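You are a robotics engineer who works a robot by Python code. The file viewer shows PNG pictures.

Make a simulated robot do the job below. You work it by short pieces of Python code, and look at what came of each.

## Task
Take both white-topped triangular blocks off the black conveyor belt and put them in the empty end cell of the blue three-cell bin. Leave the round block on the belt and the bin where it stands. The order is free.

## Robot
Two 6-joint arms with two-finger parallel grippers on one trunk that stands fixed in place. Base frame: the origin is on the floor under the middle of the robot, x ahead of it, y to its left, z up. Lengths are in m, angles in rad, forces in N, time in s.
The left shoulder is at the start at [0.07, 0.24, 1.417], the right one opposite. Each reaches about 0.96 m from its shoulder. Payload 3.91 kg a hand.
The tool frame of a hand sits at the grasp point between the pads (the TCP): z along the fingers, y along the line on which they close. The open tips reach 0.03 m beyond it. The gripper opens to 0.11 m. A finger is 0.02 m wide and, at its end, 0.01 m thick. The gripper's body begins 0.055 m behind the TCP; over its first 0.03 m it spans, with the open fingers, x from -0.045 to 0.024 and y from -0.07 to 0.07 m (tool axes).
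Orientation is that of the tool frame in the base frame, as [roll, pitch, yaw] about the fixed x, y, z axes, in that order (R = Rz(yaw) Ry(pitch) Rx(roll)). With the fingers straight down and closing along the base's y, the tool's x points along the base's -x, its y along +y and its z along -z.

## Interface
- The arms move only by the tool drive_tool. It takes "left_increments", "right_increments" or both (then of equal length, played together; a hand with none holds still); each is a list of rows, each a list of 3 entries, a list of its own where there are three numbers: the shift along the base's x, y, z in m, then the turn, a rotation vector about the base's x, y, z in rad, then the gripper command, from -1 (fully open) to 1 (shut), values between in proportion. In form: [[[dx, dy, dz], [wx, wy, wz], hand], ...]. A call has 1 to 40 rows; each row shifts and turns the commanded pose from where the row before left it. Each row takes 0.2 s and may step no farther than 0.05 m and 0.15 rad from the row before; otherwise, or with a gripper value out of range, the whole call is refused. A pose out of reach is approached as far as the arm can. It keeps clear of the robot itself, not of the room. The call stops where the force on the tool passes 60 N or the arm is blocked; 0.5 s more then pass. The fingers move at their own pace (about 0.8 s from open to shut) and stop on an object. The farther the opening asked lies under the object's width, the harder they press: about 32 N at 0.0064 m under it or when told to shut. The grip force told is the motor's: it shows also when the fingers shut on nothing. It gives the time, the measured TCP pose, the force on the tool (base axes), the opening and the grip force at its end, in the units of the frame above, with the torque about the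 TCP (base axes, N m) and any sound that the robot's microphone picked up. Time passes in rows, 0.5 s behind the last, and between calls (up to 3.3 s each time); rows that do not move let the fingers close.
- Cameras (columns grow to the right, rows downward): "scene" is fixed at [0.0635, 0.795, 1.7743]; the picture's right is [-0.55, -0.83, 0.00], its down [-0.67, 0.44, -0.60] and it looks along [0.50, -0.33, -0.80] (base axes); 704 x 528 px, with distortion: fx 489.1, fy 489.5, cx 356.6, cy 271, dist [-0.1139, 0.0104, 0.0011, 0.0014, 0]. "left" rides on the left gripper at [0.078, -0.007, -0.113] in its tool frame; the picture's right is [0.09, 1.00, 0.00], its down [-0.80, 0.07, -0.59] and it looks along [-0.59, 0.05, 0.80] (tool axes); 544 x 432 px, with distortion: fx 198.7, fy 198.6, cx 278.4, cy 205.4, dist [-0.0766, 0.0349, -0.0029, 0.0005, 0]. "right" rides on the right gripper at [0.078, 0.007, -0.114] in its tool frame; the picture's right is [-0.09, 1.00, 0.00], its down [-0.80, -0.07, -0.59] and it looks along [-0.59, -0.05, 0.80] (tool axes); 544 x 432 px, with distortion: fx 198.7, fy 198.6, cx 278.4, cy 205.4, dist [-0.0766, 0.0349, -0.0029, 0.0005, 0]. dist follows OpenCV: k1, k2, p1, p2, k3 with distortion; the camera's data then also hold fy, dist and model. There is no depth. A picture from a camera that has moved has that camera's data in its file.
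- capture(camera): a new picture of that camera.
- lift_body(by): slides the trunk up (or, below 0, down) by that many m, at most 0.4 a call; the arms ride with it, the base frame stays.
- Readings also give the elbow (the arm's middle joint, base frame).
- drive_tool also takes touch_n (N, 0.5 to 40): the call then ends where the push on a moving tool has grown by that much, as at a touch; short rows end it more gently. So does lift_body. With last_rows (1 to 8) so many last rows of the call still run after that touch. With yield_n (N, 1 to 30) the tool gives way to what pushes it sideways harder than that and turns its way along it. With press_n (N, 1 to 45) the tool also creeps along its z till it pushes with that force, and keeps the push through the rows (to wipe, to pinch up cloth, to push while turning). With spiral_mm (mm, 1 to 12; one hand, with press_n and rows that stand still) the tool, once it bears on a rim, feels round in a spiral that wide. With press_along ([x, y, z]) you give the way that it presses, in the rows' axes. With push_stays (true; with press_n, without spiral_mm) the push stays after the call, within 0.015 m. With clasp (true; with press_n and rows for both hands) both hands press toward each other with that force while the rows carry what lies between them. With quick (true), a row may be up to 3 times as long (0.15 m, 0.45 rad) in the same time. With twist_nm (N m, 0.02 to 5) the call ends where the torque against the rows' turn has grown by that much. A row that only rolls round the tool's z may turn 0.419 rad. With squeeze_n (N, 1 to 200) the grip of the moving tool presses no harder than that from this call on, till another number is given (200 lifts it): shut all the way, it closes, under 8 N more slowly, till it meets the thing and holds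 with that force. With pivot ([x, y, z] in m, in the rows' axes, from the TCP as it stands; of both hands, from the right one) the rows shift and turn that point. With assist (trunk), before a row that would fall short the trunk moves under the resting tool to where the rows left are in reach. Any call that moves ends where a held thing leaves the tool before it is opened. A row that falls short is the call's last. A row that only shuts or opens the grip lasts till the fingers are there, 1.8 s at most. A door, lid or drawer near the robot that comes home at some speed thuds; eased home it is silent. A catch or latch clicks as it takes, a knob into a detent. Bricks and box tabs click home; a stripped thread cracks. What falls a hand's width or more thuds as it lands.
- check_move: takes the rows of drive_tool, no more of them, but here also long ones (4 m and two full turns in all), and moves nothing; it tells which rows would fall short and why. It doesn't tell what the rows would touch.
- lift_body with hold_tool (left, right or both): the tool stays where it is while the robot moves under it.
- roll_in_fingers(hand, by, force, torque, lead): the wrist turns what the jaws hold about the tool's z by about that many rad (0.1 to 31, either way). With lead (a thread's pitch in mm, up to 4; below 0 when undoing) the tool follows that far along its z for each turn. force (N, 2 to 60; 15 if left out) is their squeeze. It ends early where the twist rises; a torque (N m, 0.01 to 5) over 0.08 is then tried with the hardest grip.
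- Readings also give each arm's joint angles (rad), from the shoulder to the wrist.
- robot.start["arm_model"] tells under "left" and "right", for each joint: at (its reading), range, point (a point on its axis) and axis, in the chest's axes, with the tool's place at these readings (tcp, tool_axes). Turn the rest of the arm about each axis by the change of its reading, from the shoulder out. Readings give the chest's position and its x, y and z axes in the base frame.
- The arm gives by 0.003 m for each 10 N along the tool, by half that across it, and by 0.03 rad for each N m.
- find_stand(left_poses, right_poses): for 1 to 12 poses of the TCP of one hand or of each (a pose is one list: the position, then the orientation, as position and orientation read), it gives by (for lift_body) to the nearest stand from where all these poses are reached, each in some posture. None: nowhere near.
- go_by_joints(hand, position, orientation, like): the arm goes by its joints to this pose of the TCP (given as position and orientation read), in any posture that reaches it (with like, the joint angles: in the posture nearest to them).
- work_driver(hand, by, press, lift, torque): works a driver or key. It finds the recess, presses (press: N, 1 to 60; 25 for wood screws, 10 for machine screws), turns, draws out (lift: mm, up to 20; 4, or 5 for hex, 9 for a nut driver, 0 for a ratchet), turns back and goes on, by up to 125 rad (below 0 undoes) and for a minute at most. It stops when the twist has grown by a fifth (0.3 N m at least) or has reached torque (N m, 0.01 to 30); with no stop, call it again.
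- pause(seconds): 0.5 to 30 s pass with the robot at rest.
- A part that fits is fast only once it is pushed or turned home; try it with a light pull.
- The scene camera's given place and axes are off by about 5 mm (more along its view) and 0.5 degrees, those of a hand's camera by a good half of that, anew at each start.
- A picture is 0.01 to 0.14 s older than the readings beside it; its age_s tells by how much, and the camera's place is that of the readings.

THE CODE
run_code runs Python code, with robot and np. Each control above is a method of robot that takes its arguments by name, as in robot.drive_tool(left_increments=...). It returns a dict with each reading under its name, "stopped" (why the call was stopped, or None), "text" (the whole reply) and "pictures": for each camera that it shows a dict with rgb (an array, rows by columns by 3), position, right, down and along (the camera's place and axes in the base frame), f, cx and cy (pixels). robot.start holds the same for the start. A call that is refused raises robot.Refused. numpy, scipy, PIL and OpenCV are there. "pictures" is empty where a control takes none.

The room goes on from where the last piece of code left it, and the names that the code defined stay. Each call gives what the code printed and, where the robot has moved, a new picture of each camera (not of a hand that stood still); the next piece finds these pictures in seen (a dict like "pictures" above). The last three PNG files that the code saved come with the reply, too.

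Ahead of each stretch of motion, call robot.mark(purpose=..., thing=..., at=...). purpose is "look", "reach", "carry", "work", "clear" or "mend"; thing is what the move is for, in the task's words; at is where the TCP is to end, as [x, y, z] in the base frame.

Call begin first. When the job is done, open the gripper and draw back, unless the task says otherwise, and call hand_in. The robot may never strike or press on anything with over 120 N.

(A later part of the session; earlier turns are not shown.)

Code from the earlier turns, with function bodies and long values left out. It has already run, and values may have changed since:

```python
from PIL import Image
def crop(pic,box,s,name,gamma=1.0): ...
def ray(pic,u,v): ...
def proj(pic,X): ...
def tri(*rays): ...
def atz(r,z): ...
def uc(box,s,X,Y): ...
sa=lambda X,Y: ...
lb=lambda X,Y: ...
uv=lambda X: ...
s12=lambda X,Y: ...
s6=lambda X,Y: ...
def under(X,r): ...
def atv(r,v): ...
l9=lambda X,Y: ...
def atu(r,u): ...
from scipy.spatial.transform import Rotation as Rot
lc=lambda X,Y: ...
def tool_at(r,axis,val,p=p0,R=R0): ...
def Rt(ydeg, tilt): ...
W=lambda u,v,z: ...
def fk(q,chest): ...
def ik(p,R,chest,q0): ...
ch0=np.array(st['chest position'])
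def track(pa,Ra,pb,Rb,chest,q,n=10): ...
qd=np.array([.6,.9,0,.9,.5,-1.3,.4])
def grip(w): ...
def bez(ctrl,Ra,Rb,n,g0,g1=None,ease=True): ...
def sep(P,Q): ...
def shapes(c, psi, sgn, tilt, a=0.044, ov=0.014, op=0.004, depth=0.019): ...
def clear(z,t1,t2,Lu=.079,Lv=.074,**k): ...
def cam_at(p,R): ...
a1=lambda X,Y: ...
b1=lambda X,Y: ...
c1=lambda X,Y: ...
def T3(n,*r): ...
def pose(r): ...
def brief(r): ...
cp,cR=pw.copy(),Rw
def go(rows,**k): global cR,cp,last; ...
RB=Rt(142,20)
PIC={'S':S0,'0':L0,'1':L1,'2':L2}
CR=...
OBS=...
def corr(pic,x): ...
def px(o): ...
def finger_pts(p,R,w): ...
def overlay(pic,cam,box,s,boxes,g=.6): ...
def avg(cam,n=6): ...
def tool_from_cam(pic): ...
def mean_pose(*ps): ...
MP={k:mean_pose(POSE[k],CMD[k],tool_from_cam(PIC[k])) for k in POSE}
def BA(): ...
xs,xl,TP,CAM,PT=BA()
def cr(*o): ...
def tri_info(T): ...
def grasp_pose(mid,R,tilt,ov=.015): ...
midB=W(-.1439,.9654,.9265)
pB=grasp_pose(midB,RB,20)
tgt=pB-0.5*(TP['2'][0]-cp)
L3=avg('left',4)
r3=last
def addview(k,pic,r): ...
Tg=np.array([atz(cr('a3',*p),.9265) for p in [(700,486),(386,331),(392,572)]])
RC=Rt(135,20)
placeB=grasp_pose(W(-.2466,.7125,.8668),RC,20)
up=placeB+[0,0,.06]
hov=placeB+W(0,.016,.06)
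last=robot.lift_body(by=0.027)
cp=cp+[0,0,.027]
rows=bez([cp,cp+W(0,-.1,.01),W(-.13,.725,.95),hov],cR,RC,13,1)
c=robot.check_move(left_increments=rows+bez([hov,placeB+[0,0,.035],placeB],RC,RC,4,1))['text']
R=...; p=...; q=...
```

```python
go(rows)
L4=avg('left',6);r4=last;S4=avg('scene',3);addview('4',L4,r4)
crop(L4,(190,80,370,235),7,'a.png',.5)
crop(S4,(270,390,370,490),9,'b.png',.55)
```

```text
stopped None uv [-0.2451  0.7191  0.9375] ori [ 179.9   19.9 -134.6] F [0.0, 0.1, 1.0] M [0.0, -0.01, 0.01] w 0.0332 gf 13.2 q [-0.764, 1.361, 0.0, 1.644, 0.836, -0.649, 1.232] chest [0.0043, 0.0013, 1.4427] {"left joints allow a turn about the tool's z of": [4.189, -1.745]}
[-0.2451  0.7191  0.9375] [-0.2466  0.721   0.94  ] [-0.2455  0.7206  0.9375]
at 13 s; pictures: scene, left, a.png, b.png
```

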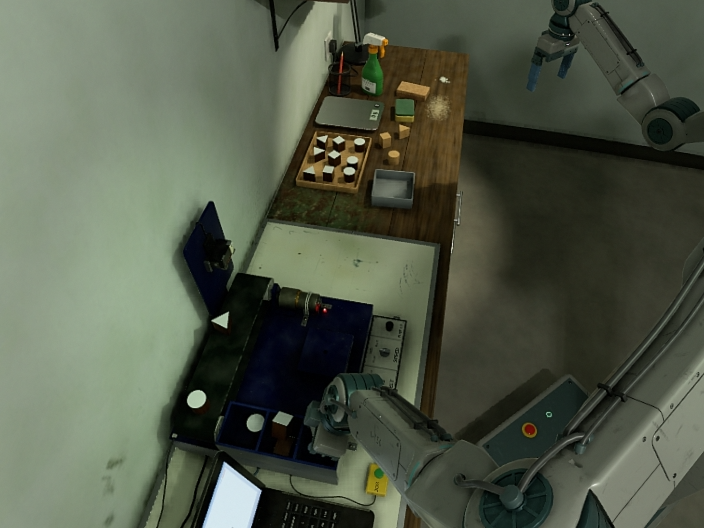

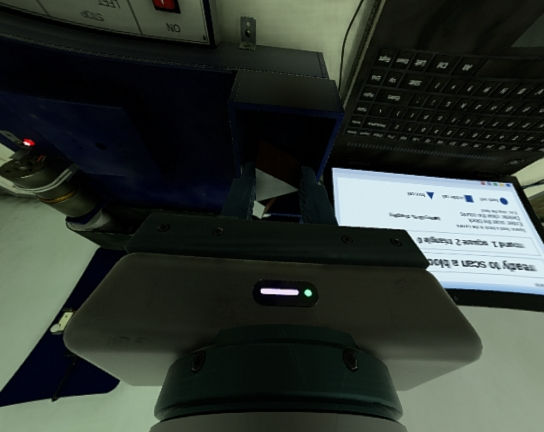

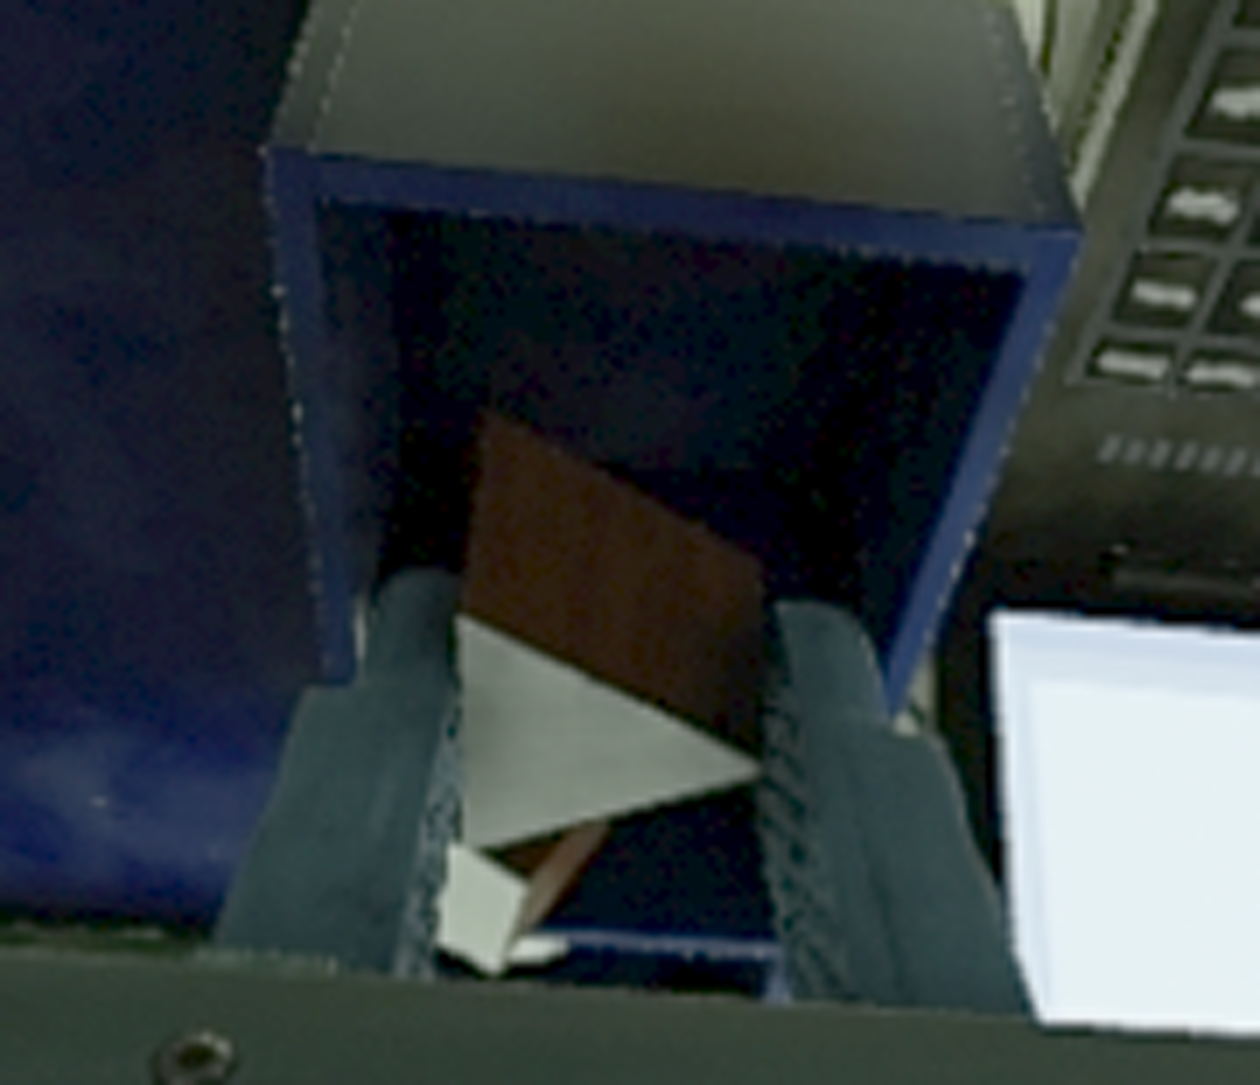

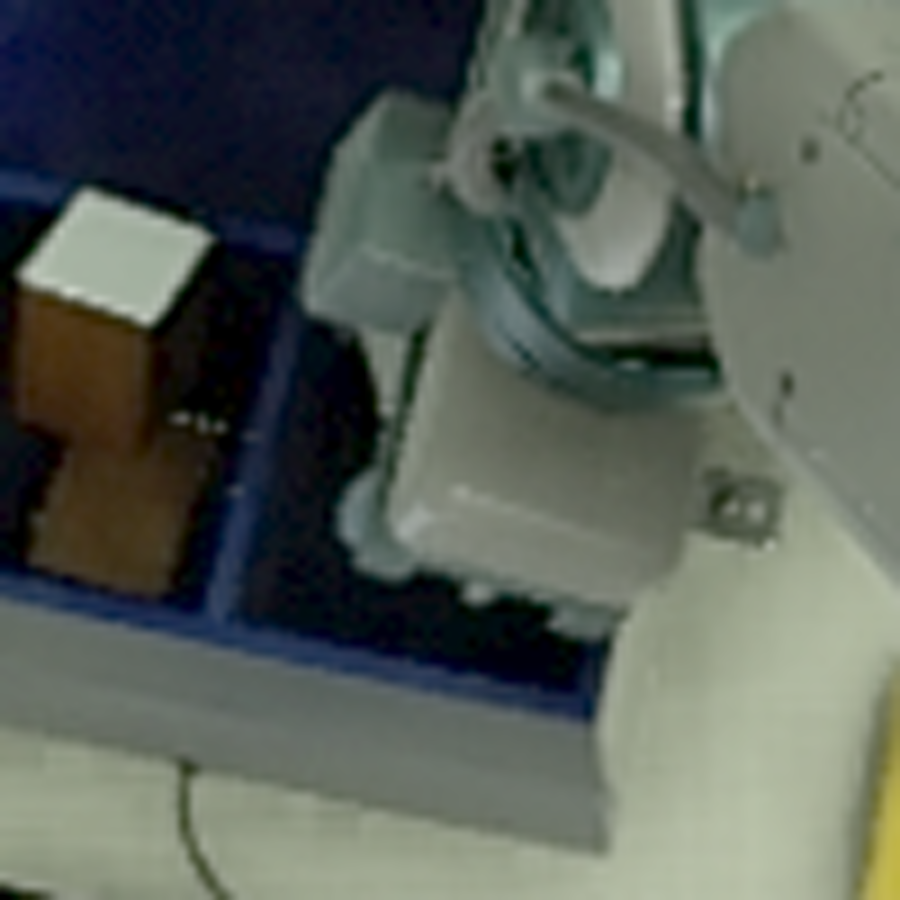

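```python
CR['a4']=('4',(190,80),7);CR['f4']=('4',(0,0),1)
MP['4']=mean_pose(pose(r4),tool_from_cam(L4))
OBS['ei'].append(('a4',264,146));OBS['eo'].append(('a4',1081,232));OBS['cube'].append(('a4',482,910));OBS['led'].append(('f4',27.5,142))
OBS['in1']=[('a4',316,198),('a1',408,12)];OBS['in2']=[('a4',1026,274),('a1',945,140)]
xs,xl,TP,CAM,PT=BA()
for k in TP: print(k,uv(TP[k][0]),np.degrees(TP[k][1].as_euler('xyz')))
for n,p in PT.items():print(n,uv(p))
zr=PT['in1'][2]
print('edges',[uv(atz(cr('a4',*p),zr)) for p in [(316,198),(1026,274),(354,650),(322,650),(886,650),(918,650)]])
print('inner',[uv(atz(cr('a1',*p),zr)) for p in [(408,12),(945,140),(577,707),(173,618)]])
zt=PT['Bn'][2]
Tg=np.array([atz(cr('a3',*p),zt) for p in [(700,488),(386,331),(392,580)]])
inhandB=TP['3'][1].inv().apply(Tg-TP['3'][0]);print(inhandB)
print('block now',[uv(TP['4'][0]+TP['4'][1].apply(x)) for x in inhandB])
print('finger outer',[tool_at(cr('a4',*p),0,.01,*TP['4']) for p in [(300,695),(935,745),(215,940),(1010,920)]])
```

```text
[ 0.004  -0.0018  0.0048  0.0032  0.004   0.0027  0.0003  0.0025 -0.002
 -0.001   0.0023 -0.0003  0.0102  0.0294] rms 1.182729623648582 13.174839931201506 sd [0.0013 0.0008 0.0013]
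0 [-0.0375  0.5446  1.1686] [ 179.8897   -0.0845 -179.9415]
1 [-0.1401  0.7903  1.0394] [-179.9913   13.9602 -129.8825]
2 [-0.1404  0.9551  0.9675] [ 179.9638   19.9243 -128.1935]
3 [-0.1439  0.9578  0.9394] [ 179.8171   19.7649 -128.1441]
4 [-0.2451  0.7201  0.9369] [ 179.8502   19.8332 -134.6736]
Av [-0.0353  0.9668  0.9267]
An [-0.075   0.9559  0.9268]
Af [-0.0638  0.9965  0.9267]
Bn [-0.1233  0.9468  0.9268]
Bv [-0.1614  0.9634  0.9267]
Bf [-0.1286  0.9884  0.9267]
rd [-0.2301  0.9592  0.9267]
bi [-0.2044  0.9124  0.8846]
bo [-0.2892  0.9109  0.8846]
eo [-0.2889  0.6837  0.8847]
ei [-0.2044  0.6835  0.8847]
di [-0.2079  0.7633  0.8846]
do [-0.2861  0.7625  0.8847]
cube [-0.2217  0.7995  0.8984]
led [0.0639 0.7919 0.8327]
hole [-0.0514  0.762   0.8576]
green [-0.254   0.6099  0.7848]
power [-0.1372  0.6462  0.7877]
rbin [-0.2305  0.8555  0.8672]
in1 [-0.2089  0.6891  0.8845]
in2 [-0.2847  0.6891  0.8847]
edges [array([-0.209 ,  0.6888,  0.8845]), array([-0.2848,  0.6893,  0.8845]), array([-0.2085,  0.7577,  0.8845]), array([-0.2039,  0.7582,  0.8845]), array([-0.2841,  0.7485,  0.8845]), array([-0.2886,  0.748 ,  0.8845])]
inner [array([-0.2089,  0.6893,  0.8845]), array([-0.2849,  0.6891,  0.8845]), array([-0.2847,  0.76  ,  0.8845]), array([-0.2096,  0.7606,  0.8845])]
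[[-0.003   0.0172  0.0145]
 [ 0.0167 -0.0176  0.0074]
 [-0.0243 -0.0175  0.0221]]
block now [array([-0.2624,  0.7277,  0.9242]), array([-0.2274,  0.707 ,  0.9242]), array([-0.2278,  0.7506,  0.9243])]
finger outer [array([ 0.01  , -0.0319,  0.0002]), array([0.01  , 0.0305, 0.0001]), array([ 0.01  , -0.0313, -0.0374]), array([ 0.01  ,  0.0318, -0.0278])]
at 13 s; pictures: none, as the robot has not moved
```

```python
d=W(-.0014,-.0145,-.060)
robot.mark(purpose='carry',thing='near white-topped triangular block',at=(TP['4'][0]+d+[0,0,.003]).tolist())
rows=bez([cp,cp+W(-.0014,-.012,-.012),cp+W(-.0014,-.0145,-.03),cp+d],cR,RC,12,1,ease=False)
go(rows,touch_n=3);print(last['text'][:300])
L5=avg('left',6);r5=last;addview('5',L5,r5)
crop(L5,(170,110,390,240),6,'a.png',.5)
```

```text
stopped None uv [-0.2481  0.7069  0.88  ] ori [ 179.8   19.9 -134.8] F [0.6, 0.1, 0.1] M [-0.04, 0.01, -0.02] w 0.0332 gf 12.6 q [-0.569, 1.073, 0.0, 1.541, 0.738, -0.759, 0.988] chest [0.0039, 0.0012, 1.4427] {"left joints allow a turn about the tool's z of": [3.84, -1.92]}
clock: 15.6
left_position: [0.3244, 0.6753, 0.88]
left_orientation: [3.138, 0.347, -2.352]
left_wrist_force: [0.6, 0.1, 0.1]
left_moment: [-0.04, 0.01, -0.02]
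left_width: 0.0332
left_grasp_force: 12.6
left_joint angles: [-0.569, 1.073, 0.0, 1.541, 0.738, -0.759, 0.988]
left_elbow: [-0.018, 0.6019, 1
[-0.2481  0.7069  0.88  ] [-0.248   0.7065  0.88  ] [-0.2491  0.7067  0.8794]
at 16 s; pictures: scene, left, a.png
```

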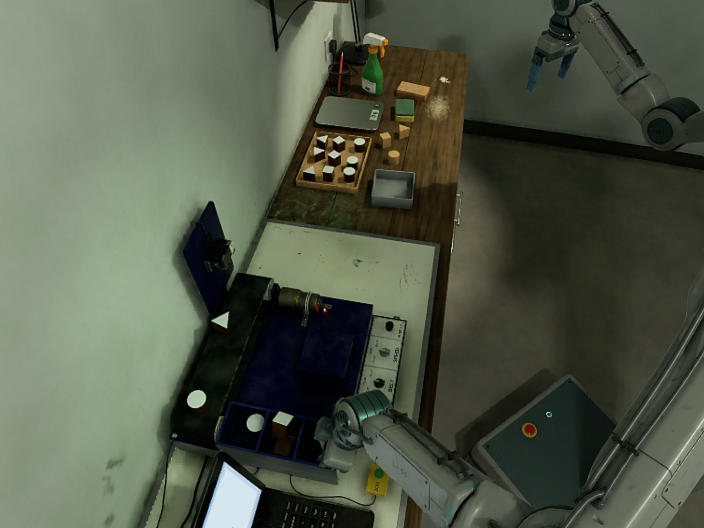

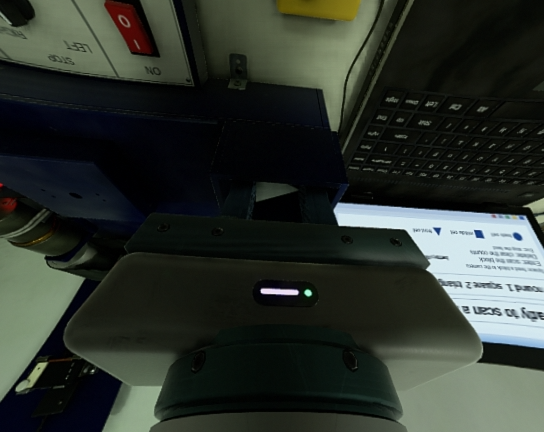

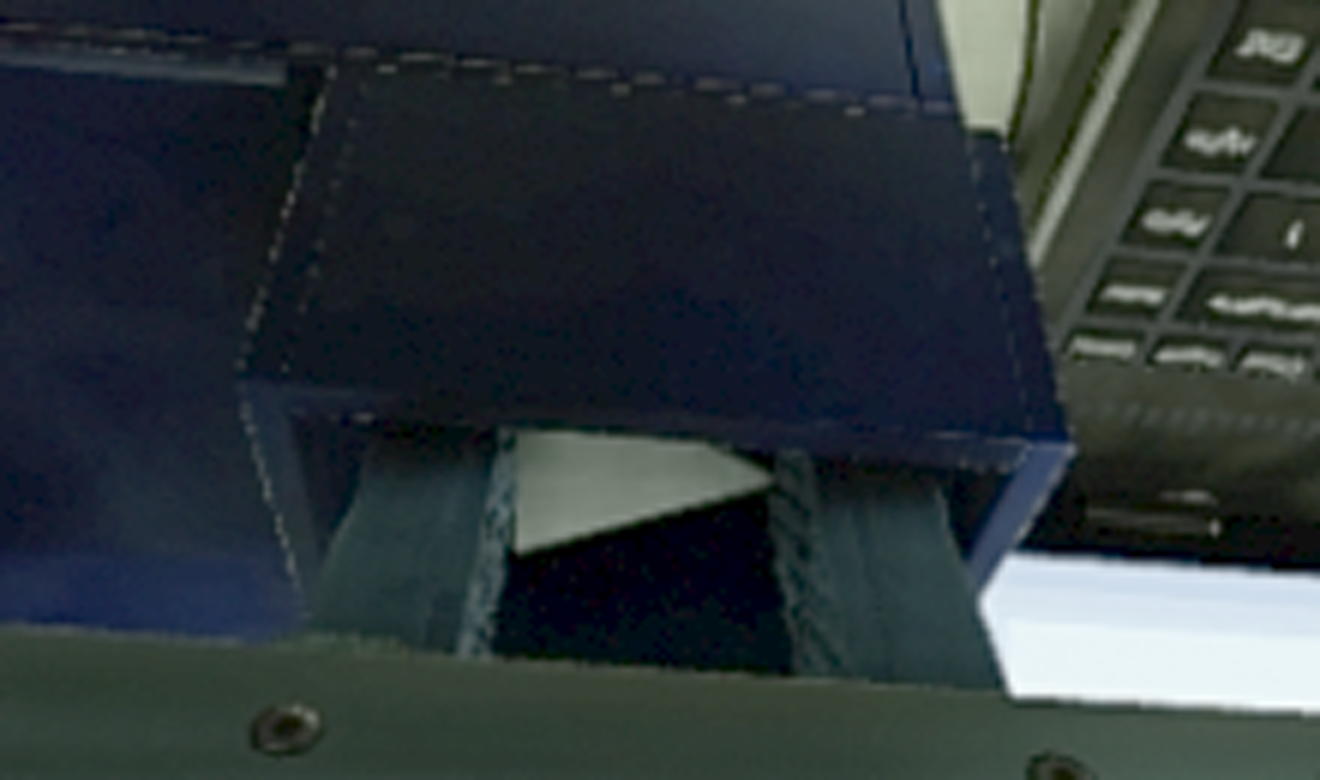

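```python
CR['a5']=('5',(170,110),6)
e=[uv(atz(cr('a5',*p),.8846)) for p in [(238,372),(1074,446),(292,410),(1018,476)]];print(e,uv(TP['5'][0]))
du=float(np.clip(np.mean([x[0] for x in e])-uv(TP['5'][0])[0],-.002,.002));print(du)
rows=bez([cp,cp+W(du,-.001,0),cp+W(du,-.001,-.002),cp+W(du,-.001,-.007)],cR,RC,5,1,ease=False)
go(rows,touch_n=2)
```

```text
[array([-0.2056,  0.6824,  0.8846]), array([-0.2904,  0.6835,  0.8846]), array([-0.2101,  0.6876,  0.8846]), array([-0.2864,  0.6891,  0.8846])] [-0.2484  0.7067  0.8798]
0.0002549502416602789
stopped stopped in row 4 (left hand): the force on the tool changed by as much as was asked; the commanded pose now lies on the row's line, as far along as the tool got uv [-0.248   0.7069  0.8795] ori [ 179.9   19.9 -134.6] F [0.4, -0.2, 0.5] M [-0.03, 0.01, 0.01] w 0.0332 gf 13.0 q [-0.567, 1.07, 0.0, 1.539, 0.737, -0.759, 0.984] chest [0.0042, 0.0013, 1.4426] {"left joints allow a turn about the tool's z of": [3.84, -1.92], 'stopped in row 4 (left hand)': "the force on the tool changed by as much as was asked; the commanded pose now lies on the row's line, as far along as the tool got"}
at 17 s; pictures: scene
```

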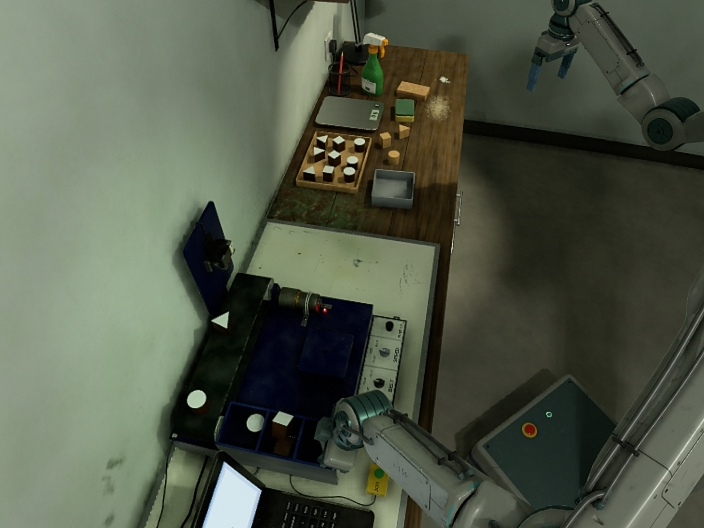

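```python
cp=W(-.248,.7062,.8794)
RA=Rt(120,23);TAp=np.array([PT['A'+k] for k in 'vnf']);tri_info(TAp)
midA=(TAp[0]+(TAp[1]+TAp[2])/2)/2
pA=grasp_pose(midA,RA,23);preA=pA+W(-.003,-.012,.03);print(uv(pA))
def box(u0,u1,v0,v1,z0,z1): return np.array([W(u,v,z) for u in(u0,u1) for v in(v0,v1) for z in(z0,z1)])
sens=box(.006,.07,.968,1.018,.985,1.03)
Image.fromarray(overlay(L5,CAM['5'],(0,320,120,432),6,[sens],.5)).save('a.png')
Image.fromarray(overlay(S4,CAM['S'],(190,220,250,290),11,[sens],.5)).save('b.png')
G=np.array([[x,y,z] for x in np.linspace(-.027,.027,5) for y in np.linspace(-.056,.056,9) for z in np.linspace(-.055,-.22,12)]+[[-.047,y,z] for y in np.linspace(-.056,.056,9) for z in np.linspace(-.055,-.22,12)])
g=np.array([uv(x) for x in pA+RA.apply(G)]);dd=np.linalg.norm(np.maximum(0,np.maximum([.006,.968,.985]-g,g-[.07,1.018,1.06])),axis=1);print(dd.min(),G[dd.argmin()],g[:,1].max())
go_=grip(.040)
top=cp+W(0,.01,.05)
rowsC=[[[0,0,0],[0,0,0],go_]]+bez([cp,cp+[0,0,.03],cp+[0,0,.04],top],cR,RC,5,go_,ease=False)
rowsR=bez([top,top+W(.01,.025,.02),W(-.11,.76,.98),preA+W(-.02,-.08,.015),preA],RC,RA,15,go_,grip(.058))
print(robot.check_move(left_increments=rowsC+rowsR+bez([preA,pA],RA,RA,2,grip(.058)))['text'])
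```

```text
mid [-0.0523  0.9715  0.9267] h 0.03540356612012789 side 0.04213820915022075 [59.6937 60.3529 58.8609]
[-0.0545  0.9633  0.9393]
0.000819520070520342 [-0.047 -0.056 -0.055] 0.9987835459125572
every row is in reach
at 17 s; pictures: scene, a.png, b.png
```

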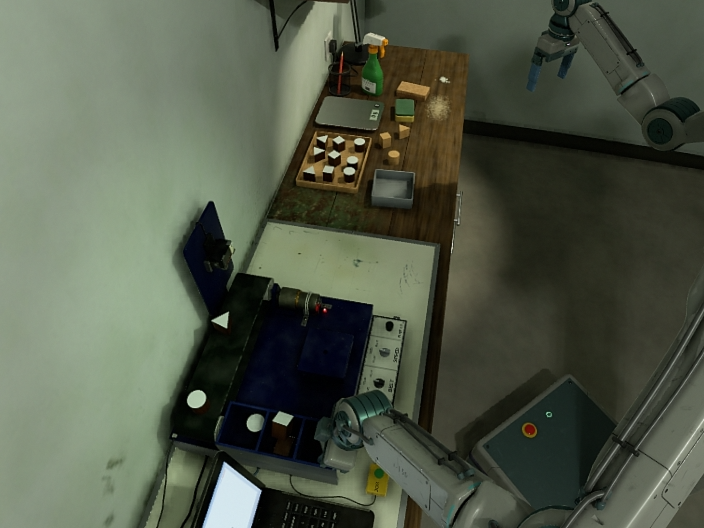

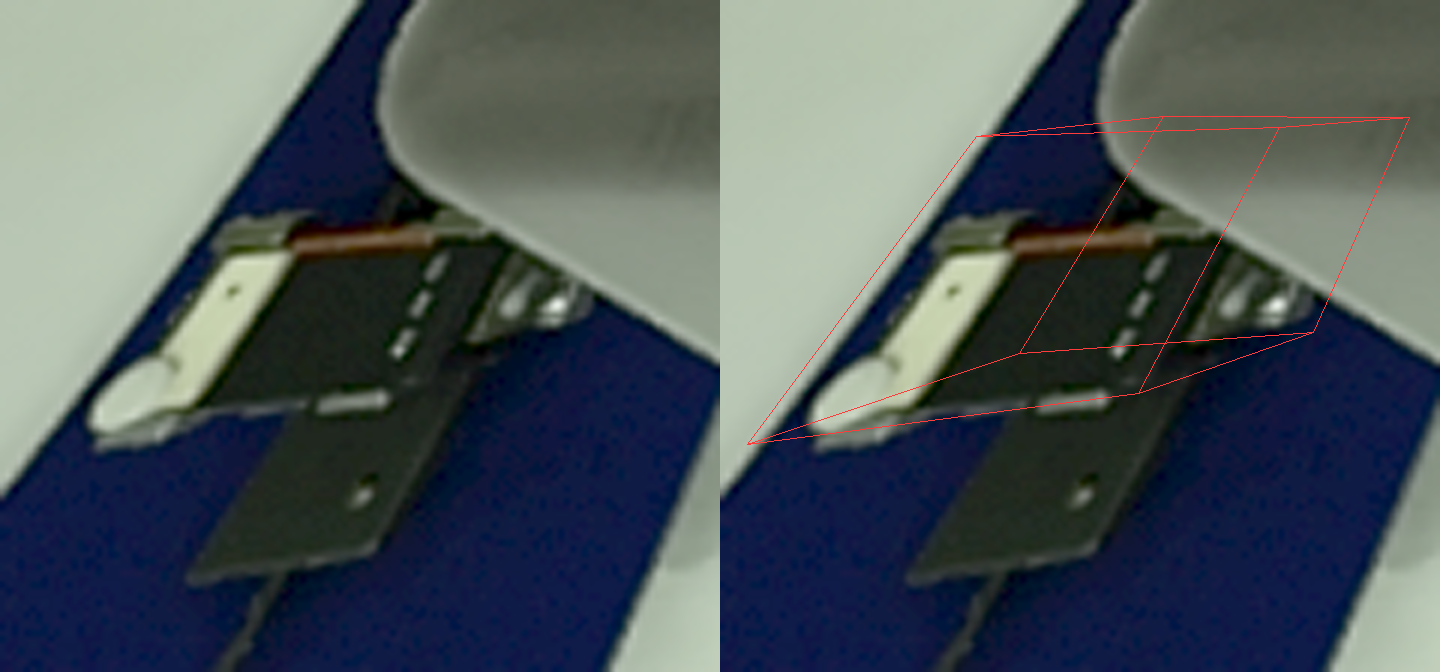

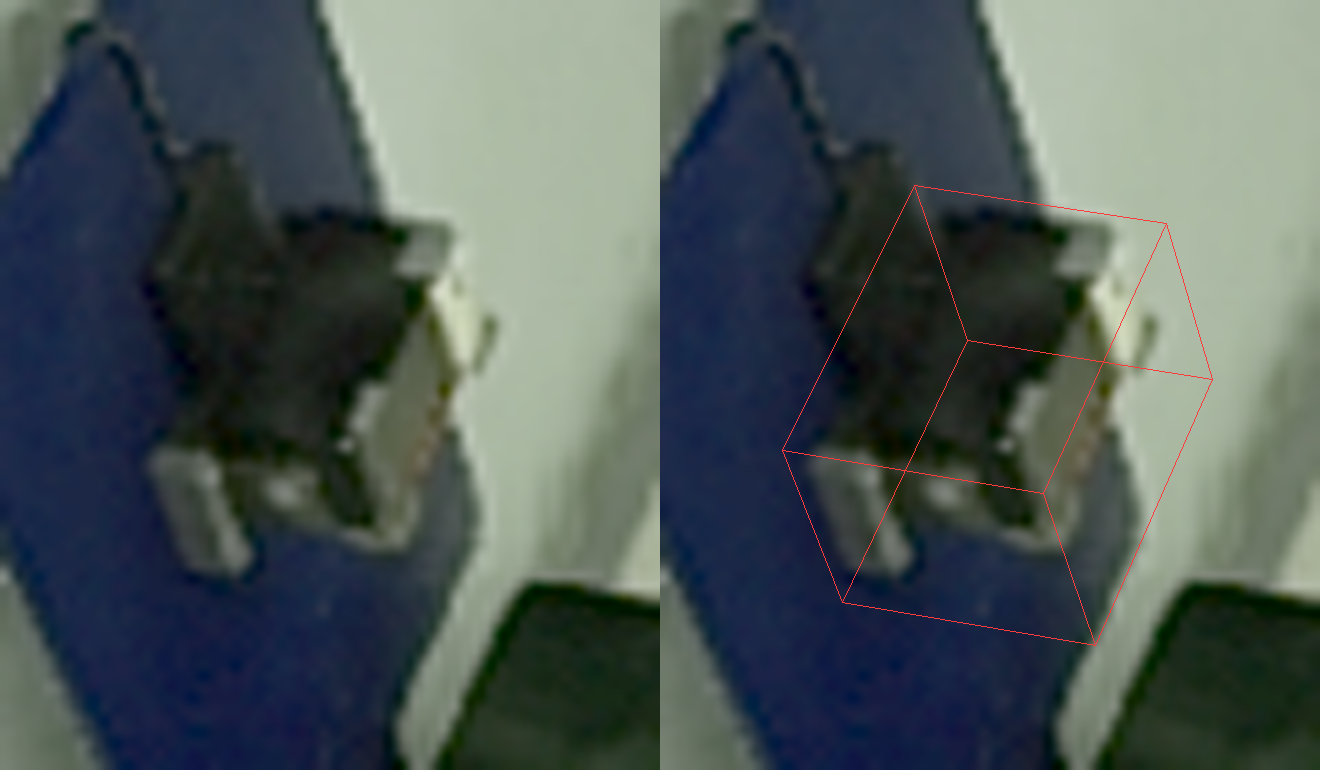

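```python
RA=Rt(120,26);pA=grasp_pose(midA,RA,26);preA=pA+W(-.004,-.014,.03)
go_=grip(.039)
c0=cp+W(-.001,-.0005,0)
top=c0+W(0,.01,.05)
rowsC=[[(c0-cp).tolist(),[0,0,0],1.0],[[0,0,0],[0,0,0],go_]]+bez([c0,c0+[0,0,.03],c0+[0,0,.04],top],cR,RC,5,go_,ease=False)
rowsR=bez([top,top+W(.01,.025,.02),W(-.11,.76,.98),preA+W(-.02,-.08,.015),preA],RC,RA,15,go_,grip(.058))
c=robot.check_move(left_increments=rowsC+rowsR+bez([preA,pA],RA,RA,2,grip(.058)))['text'];print(c);assert 'every row' in c
robot.mark(purpose='clear',thing='near white-topped triangular block',at=top.tolist())
r6=go(rowsC);L6=r6['pictures']['left'];addview('6',L6,r6)
crop(L6,(190,80,370,235),7,'b.png',.5)
if not r6['stopped'] and r6['left_width']>.037:
    robot.mark(purpose='reach',thing='far white-topped triangular block',at=pA.tolist())
    r7=go(rowsR);L7=avg('left',4);S7=avg('scene',4);addview('7',L7,r7)
    crop(L7,(190,100,370,230),7,'a.png',.6);crop(S7,(200,390,360,490),7,'c.png',.55)
```

```text
every row is in reach
stopped None uv [-0.2464  0.7145  0.9287] ori [ 179.8   19.9 -134.8] F [0.5, 0.7, -0.4] M [-0.02, 0.0, -0.02] w 0.039 gf 0.0 q [-0.733, 1.307, 0.0, 1.635, 0.819, -0.674, 1.189] chest [0.0042, 0.0012, 1.4427] {"left joints allow a turn about the tool's z of": [4.189, -1.745]}
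Traceback (most recent call last):
  File "code28", line 10, in <module>
    r6=go(rowsC);L6=r6['pictures']['left'];addview('6',L6,r6)
                    ~~~~~~~~~~~~~~^^^^^^^^
KeyError: 'left'
at 19 s; pictures: scene, left
```

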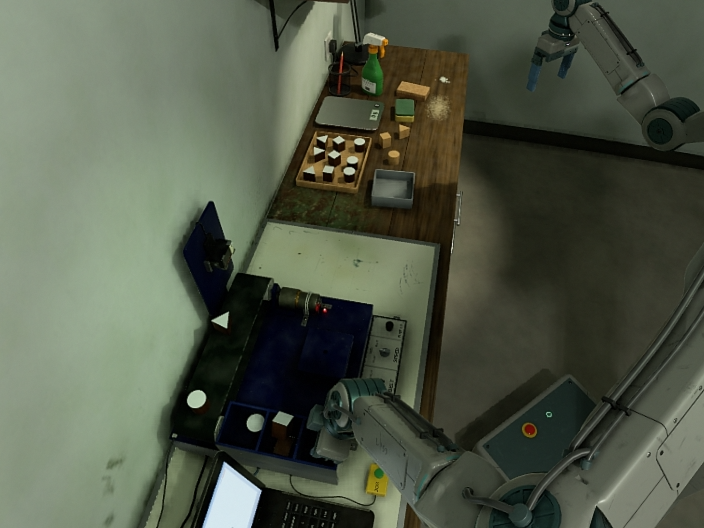

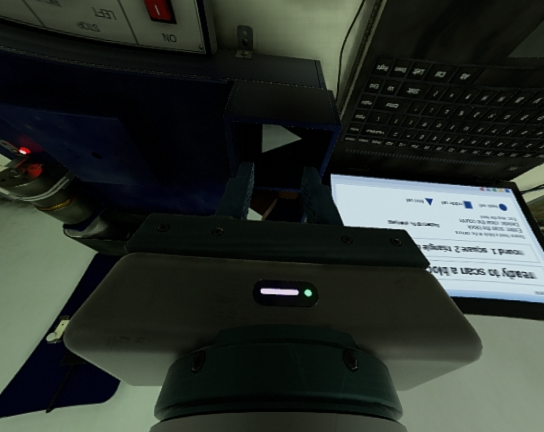

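```python
L6=avg('left',6);addview('6',L6,r6)
crop(L6,(190,80,370,235),7,'b.png',.5)
robot.mark(purpose='reach',thing='far white-topped triangular block',at=pA.tolist())
r7=go(rowsR);L7=avg('left',4);S7=avg('scene',4);addview('7',L7,r7)
crop(L7,(190,100,370,230),7,'a.png',.6);crop(S7,(200,390,360,490),7,'c.png',.55)
```

```text
[-0.2464  0.7145  0.9287] [-0.249   0.7157  0.9294] [-0.2487  0.714   0.9272]
stopped None uv [-0.0575  0.9483  0.9679] ori [-180.    25.7 -150. ] F [-0.2, -0.6, 0.2] M [0.0, 0.01, 0.02] w 0.0574 gf 0.0 q [0.483, 0.717, 0.0, 0.892, 0.572, -1.063, 0.113] chest [0.006, 0.0027, 1.4421] {"left joints allow a turn about the tool's z of": [2.967, -2.793]}
[-0.0575  0.9483  0.9679] [-0.0588  0.9483  0.9687] [-0.0568  0.9477  0.9667]
at 23 s; pictures: scene, left, b.png, a.png, c.png
```

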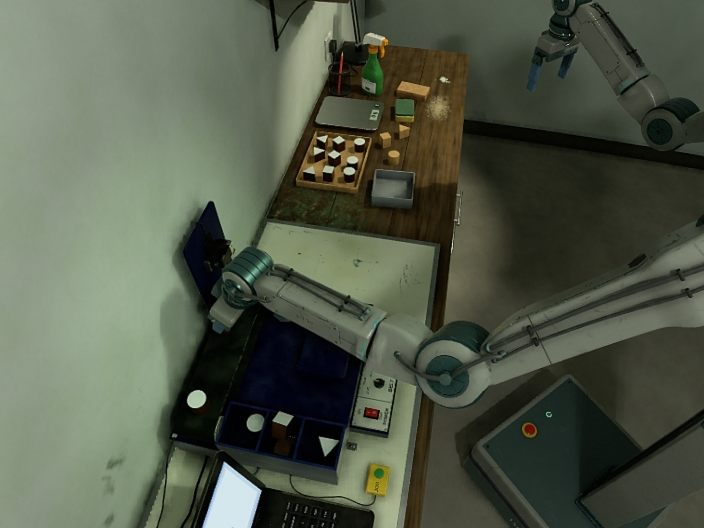

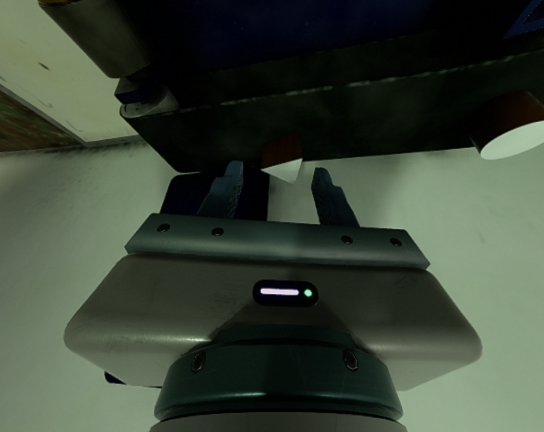

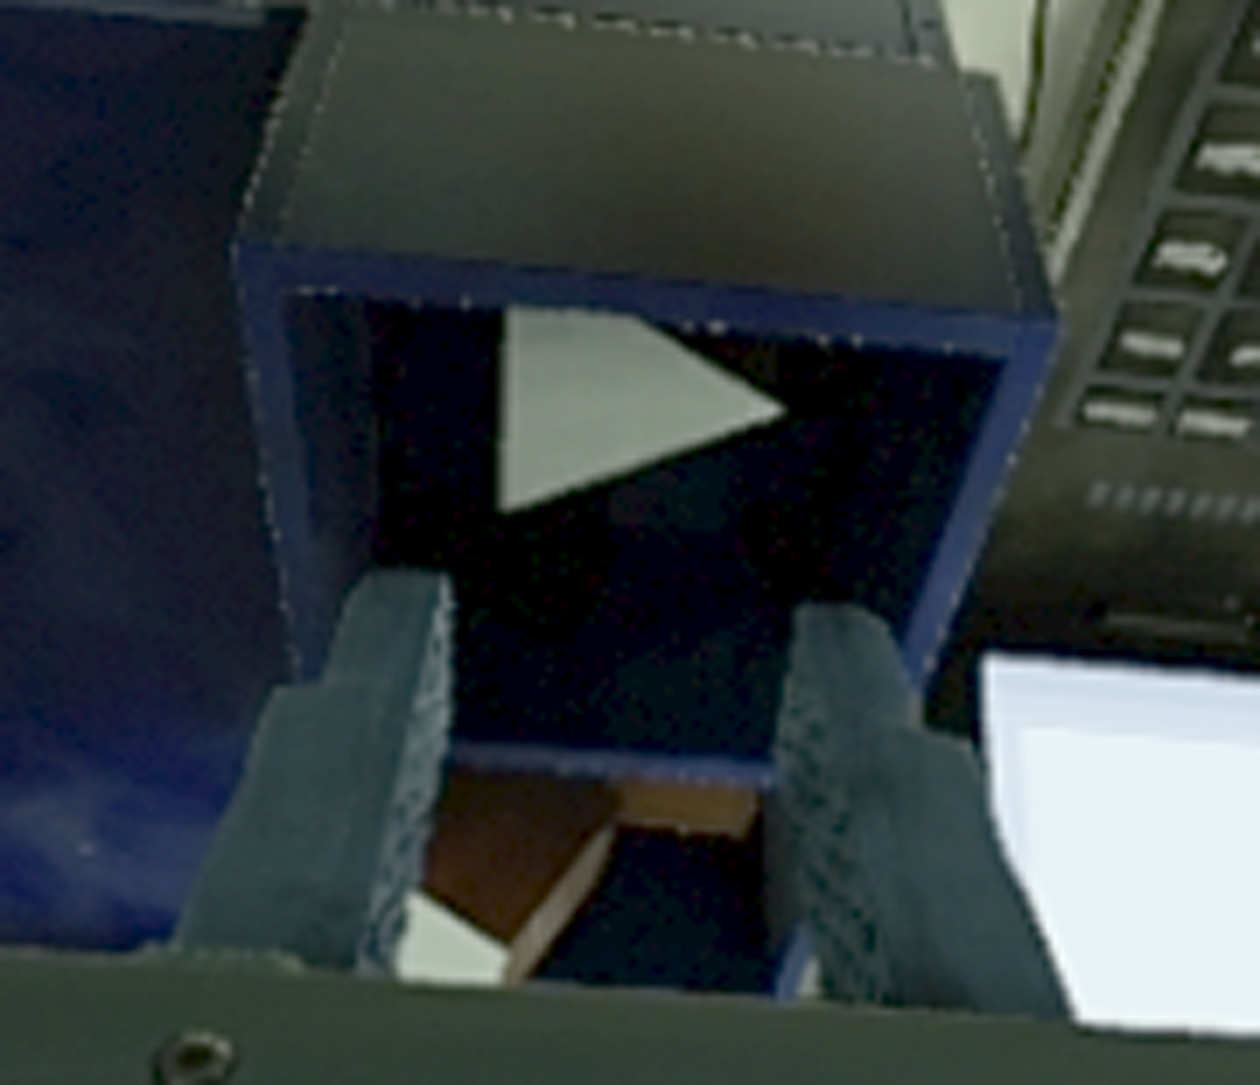

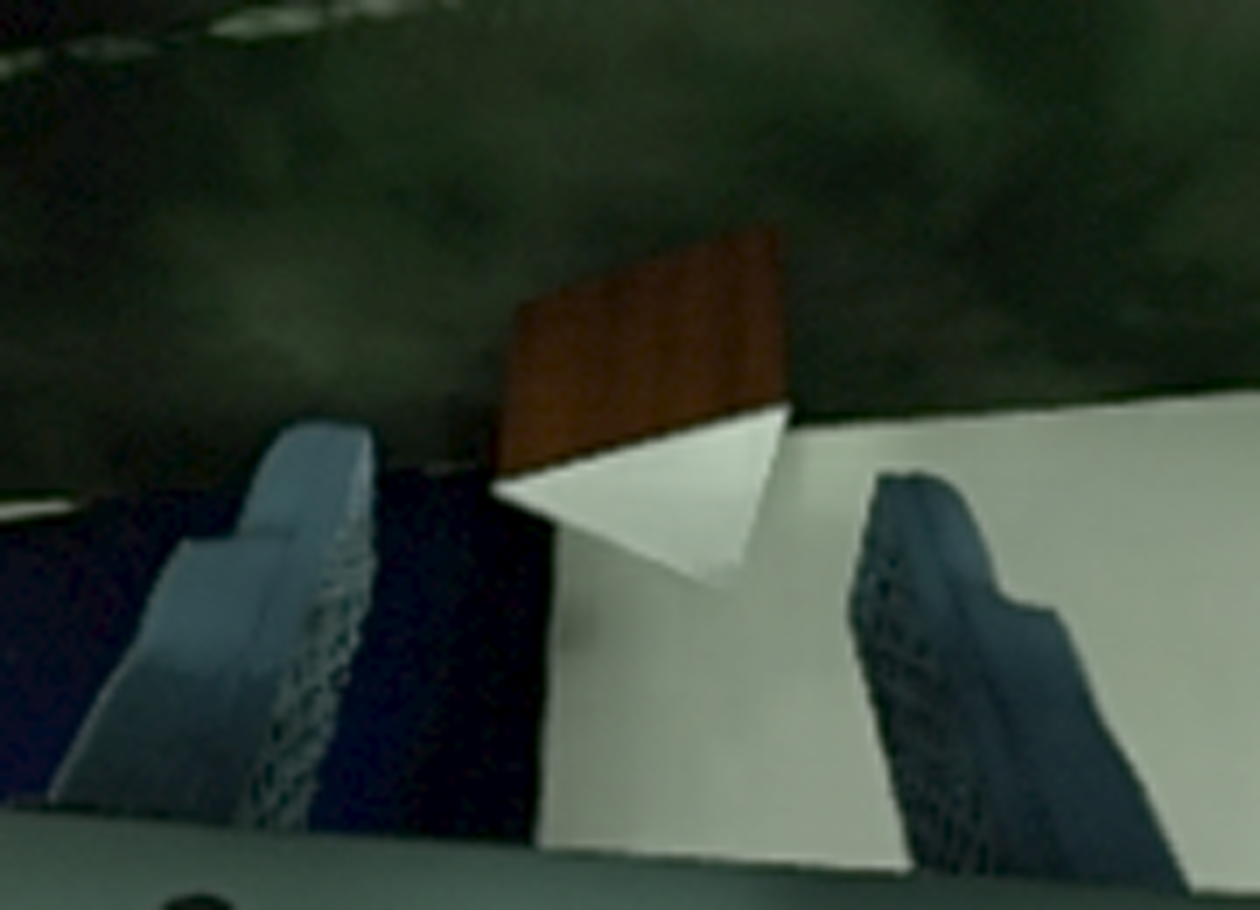

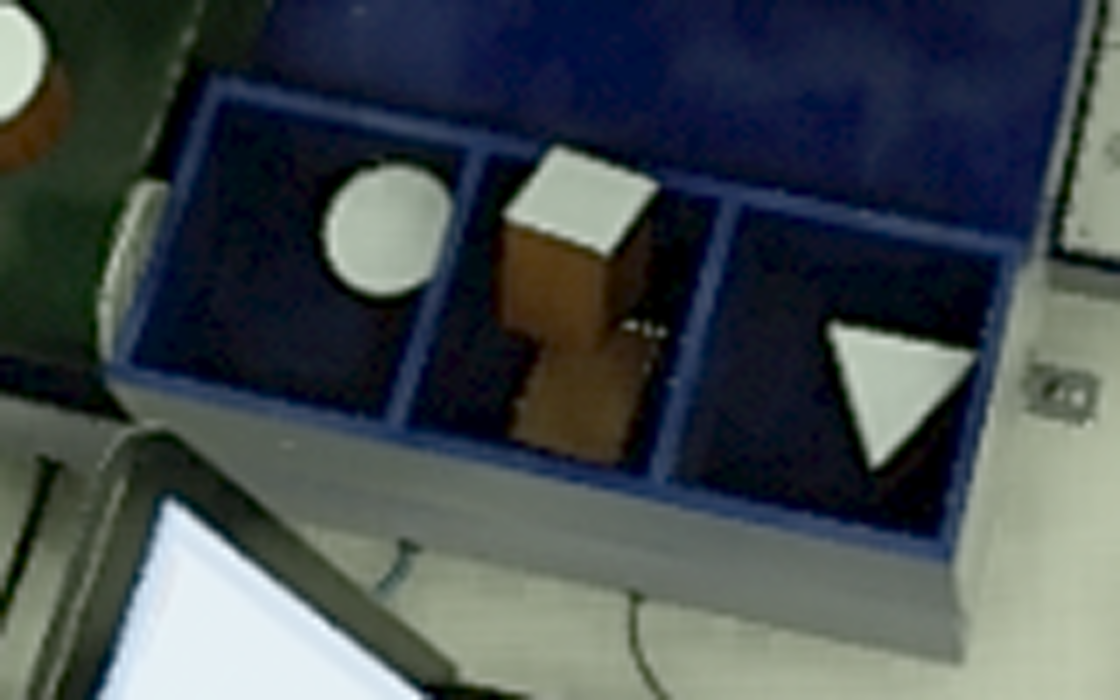

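```python
CR['a6']=('6',(190,80),7);CR['a7']=('7',(190,100),7);CR['s7']=('S',(200,390),7)
OBS['led'].pop()
OBS['ei'].append(('a6',232,240));OBS['eo'].append(('a6',1060,318));OBS['in1'].append(('a6',286,294));OBS['in2'].append(('a6',1006,360))
OBS['Av'].append(('a7',485,488));OBS['An'].append(('a7',793,401));OBS['Af'].append(('a7',734,596))
OBS['Pv']=[('a6',792,410),('s7',872,475)];OBS['Pf']=[('a6',500,516),('s7',825,322)]
for k,r_,l in (('6',r6,L6),('7',r7,L7)): MP[k]=mean_pose(pose(r_),tool_from_cam(l))
xs,xl,TP,CAM,PT=BA()
for k in TP: print(k,uv(TP[k][0]),np.degrees(TP[k][1].as_euler('xyz')))
for n in ('Av','An','Af','in1','in2','Pv','Pf'):print(n,uv(PT[n]))
print('Pn',uv(atz(cr('s7',983,353),.8668)),'div',[uv(atz(cr('a6',*p),.8846)) for p in [(460,742),(770,763)]])
TAp=np.array([PT['A'+k] for k in 'vnf']);tri_info(TAp);tri_info(np.array([atz(cr(*OBS['A'+k][-1]),TAp[0,2]) for k in 'vnf']))
crop(S7,(185,220,285,345),8,'a.png',.55)
```

```text
[ 0.0049 -0.002   0.0048  0.003   0.0029  0.0026  0.0004  0.0024 -0.0021
 -0.001   0.0014 -0.0007  0.0103  0.0294] rms 1.0911695948690237 12.952282249717843 sd [0.0012 0.0007 0.0013]
0 [-0.0375  0.5445  1.1687] [ 179.871    -0.0908 -179.9452]
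1 [-0.1401  0.7902  1.0394] [ 179.9678   13.9671 -129.8608]
2 [-0.1404  0.9551  0.9675] [ 179.9851   19.9293 -128.1828]
3 [-0.1439  0.9578  0.9394] [ 179.8303   19.7647 -128.141 ]
4 [-0.2452  0.7198  0.9371] [ 179.9097   19.839  -134.6654]
5 [-0.2484  0.7067  0.8798] [ 179.8534   19.9114 -134.8394]
6 [-0.2472  0.7149  0.928 ] [ 179.8191   19.8318 -134.7712]
7 [-0.0573  0.9479  0.9669] [ 179.9293   25.6687 -150.0153]
Av [-0.0348  0.9673  0.9264]
An [-0.075   0.956   0.9266]
Af [-0.0636  0.9967  0.9265]
in1 [-0.2089  0.689   0.8842]
in2 [-0.285   0.6889  0.8843]
Pv [-0.2673  0.7123  0.8652]
Pf [-0.2305  0.7336  0.8658]
Pn [-0.2305  0.6903  0.8668] div [array([-0.2266,  0.7603,  0.8846]), array([-0.2721,  0.7596,  0.8846])]
mid [-0.052   0.9718  0.9265] h 0.03573471427043319 side 0.042214466089822586 [60.2841 60.1679 59.04  ]
mid [-0.0519  0.9719  0.9264] h 0.03629740382285905 side 0.04196014776810989 [60.6841 59.4728 59.4061]
at 23 s; pictures: a.png
```

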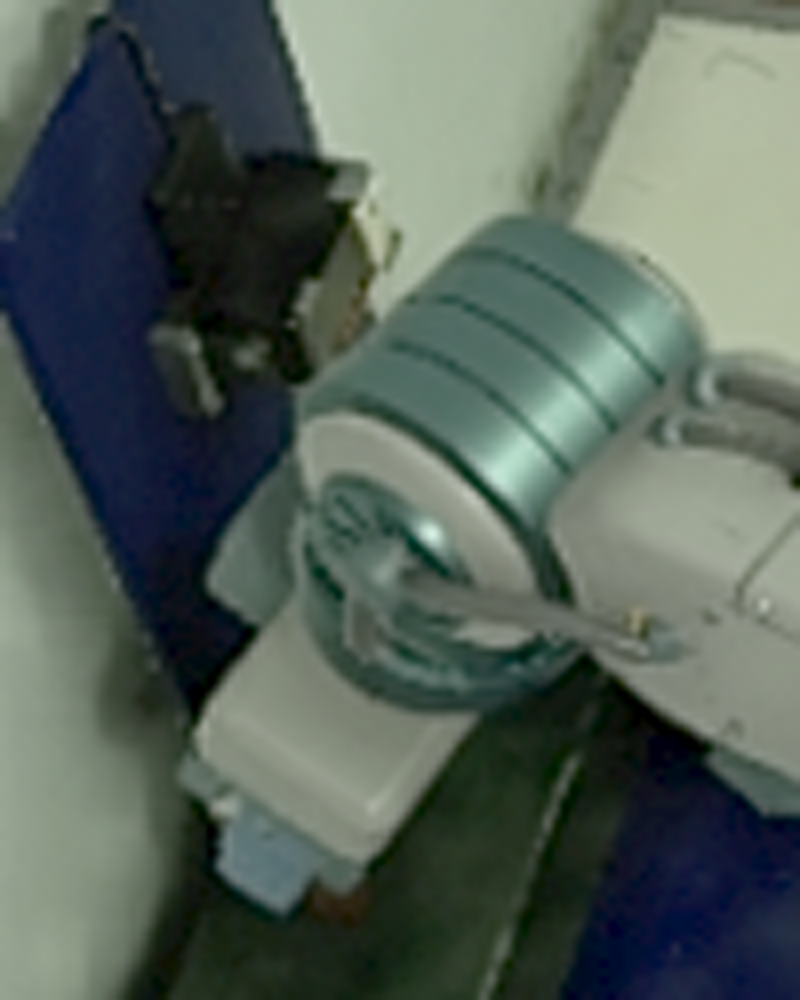

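```python
midA=W(-.052,.9718,.9265)
pA=grasp_pose(midA,RA,26)+0.0015*np.array([.866,.5,0])
tgt=pA+W(-.0005,0,.0005)
robot.mark(purpose='reach',thing='far white-topped triangular block',at=pA.tolist())
rows=bez([cp,tgt],cR,RA,4,grip(.058),grip(.054))+[[[0,0,0],[0,0,0],grip(.054)],[[0,0,0],[0,0,0],1.0]]
r8=go(rows,squeeze_n=15)
L8=avg('left',4);addview('8',L8,r8)
crop(L8,(200,120,360,240),7,'a.png',.6)
```

```text
stopped None uv [-0.0534  0.9637  0.9374] ori [ 179.9   25.7 -150.2] F [0.0, 1.2, -0.1] M [-0.02, 0.0, -0.05] w 0.0334 gf 15.2 q [0.588, 0.67, 0.0, 0.679, 0.543, -0.958, 0.014] chest [0.0061, 0.0026, 1.4421] {'left_mean force': [-0.13, 0.26, 0.11], 'right_mean force': [0.03, -0.04, -0.01], "left joints allow a turn about the tool's z of": [2.967, -2.967]}
[-0.0534  0.9637  0.9374] [-0.0546  0.9641  0.939 ] [-0.0535  0.9624  0.9368]
at 26 s; pictures: scene, left, a.png
```

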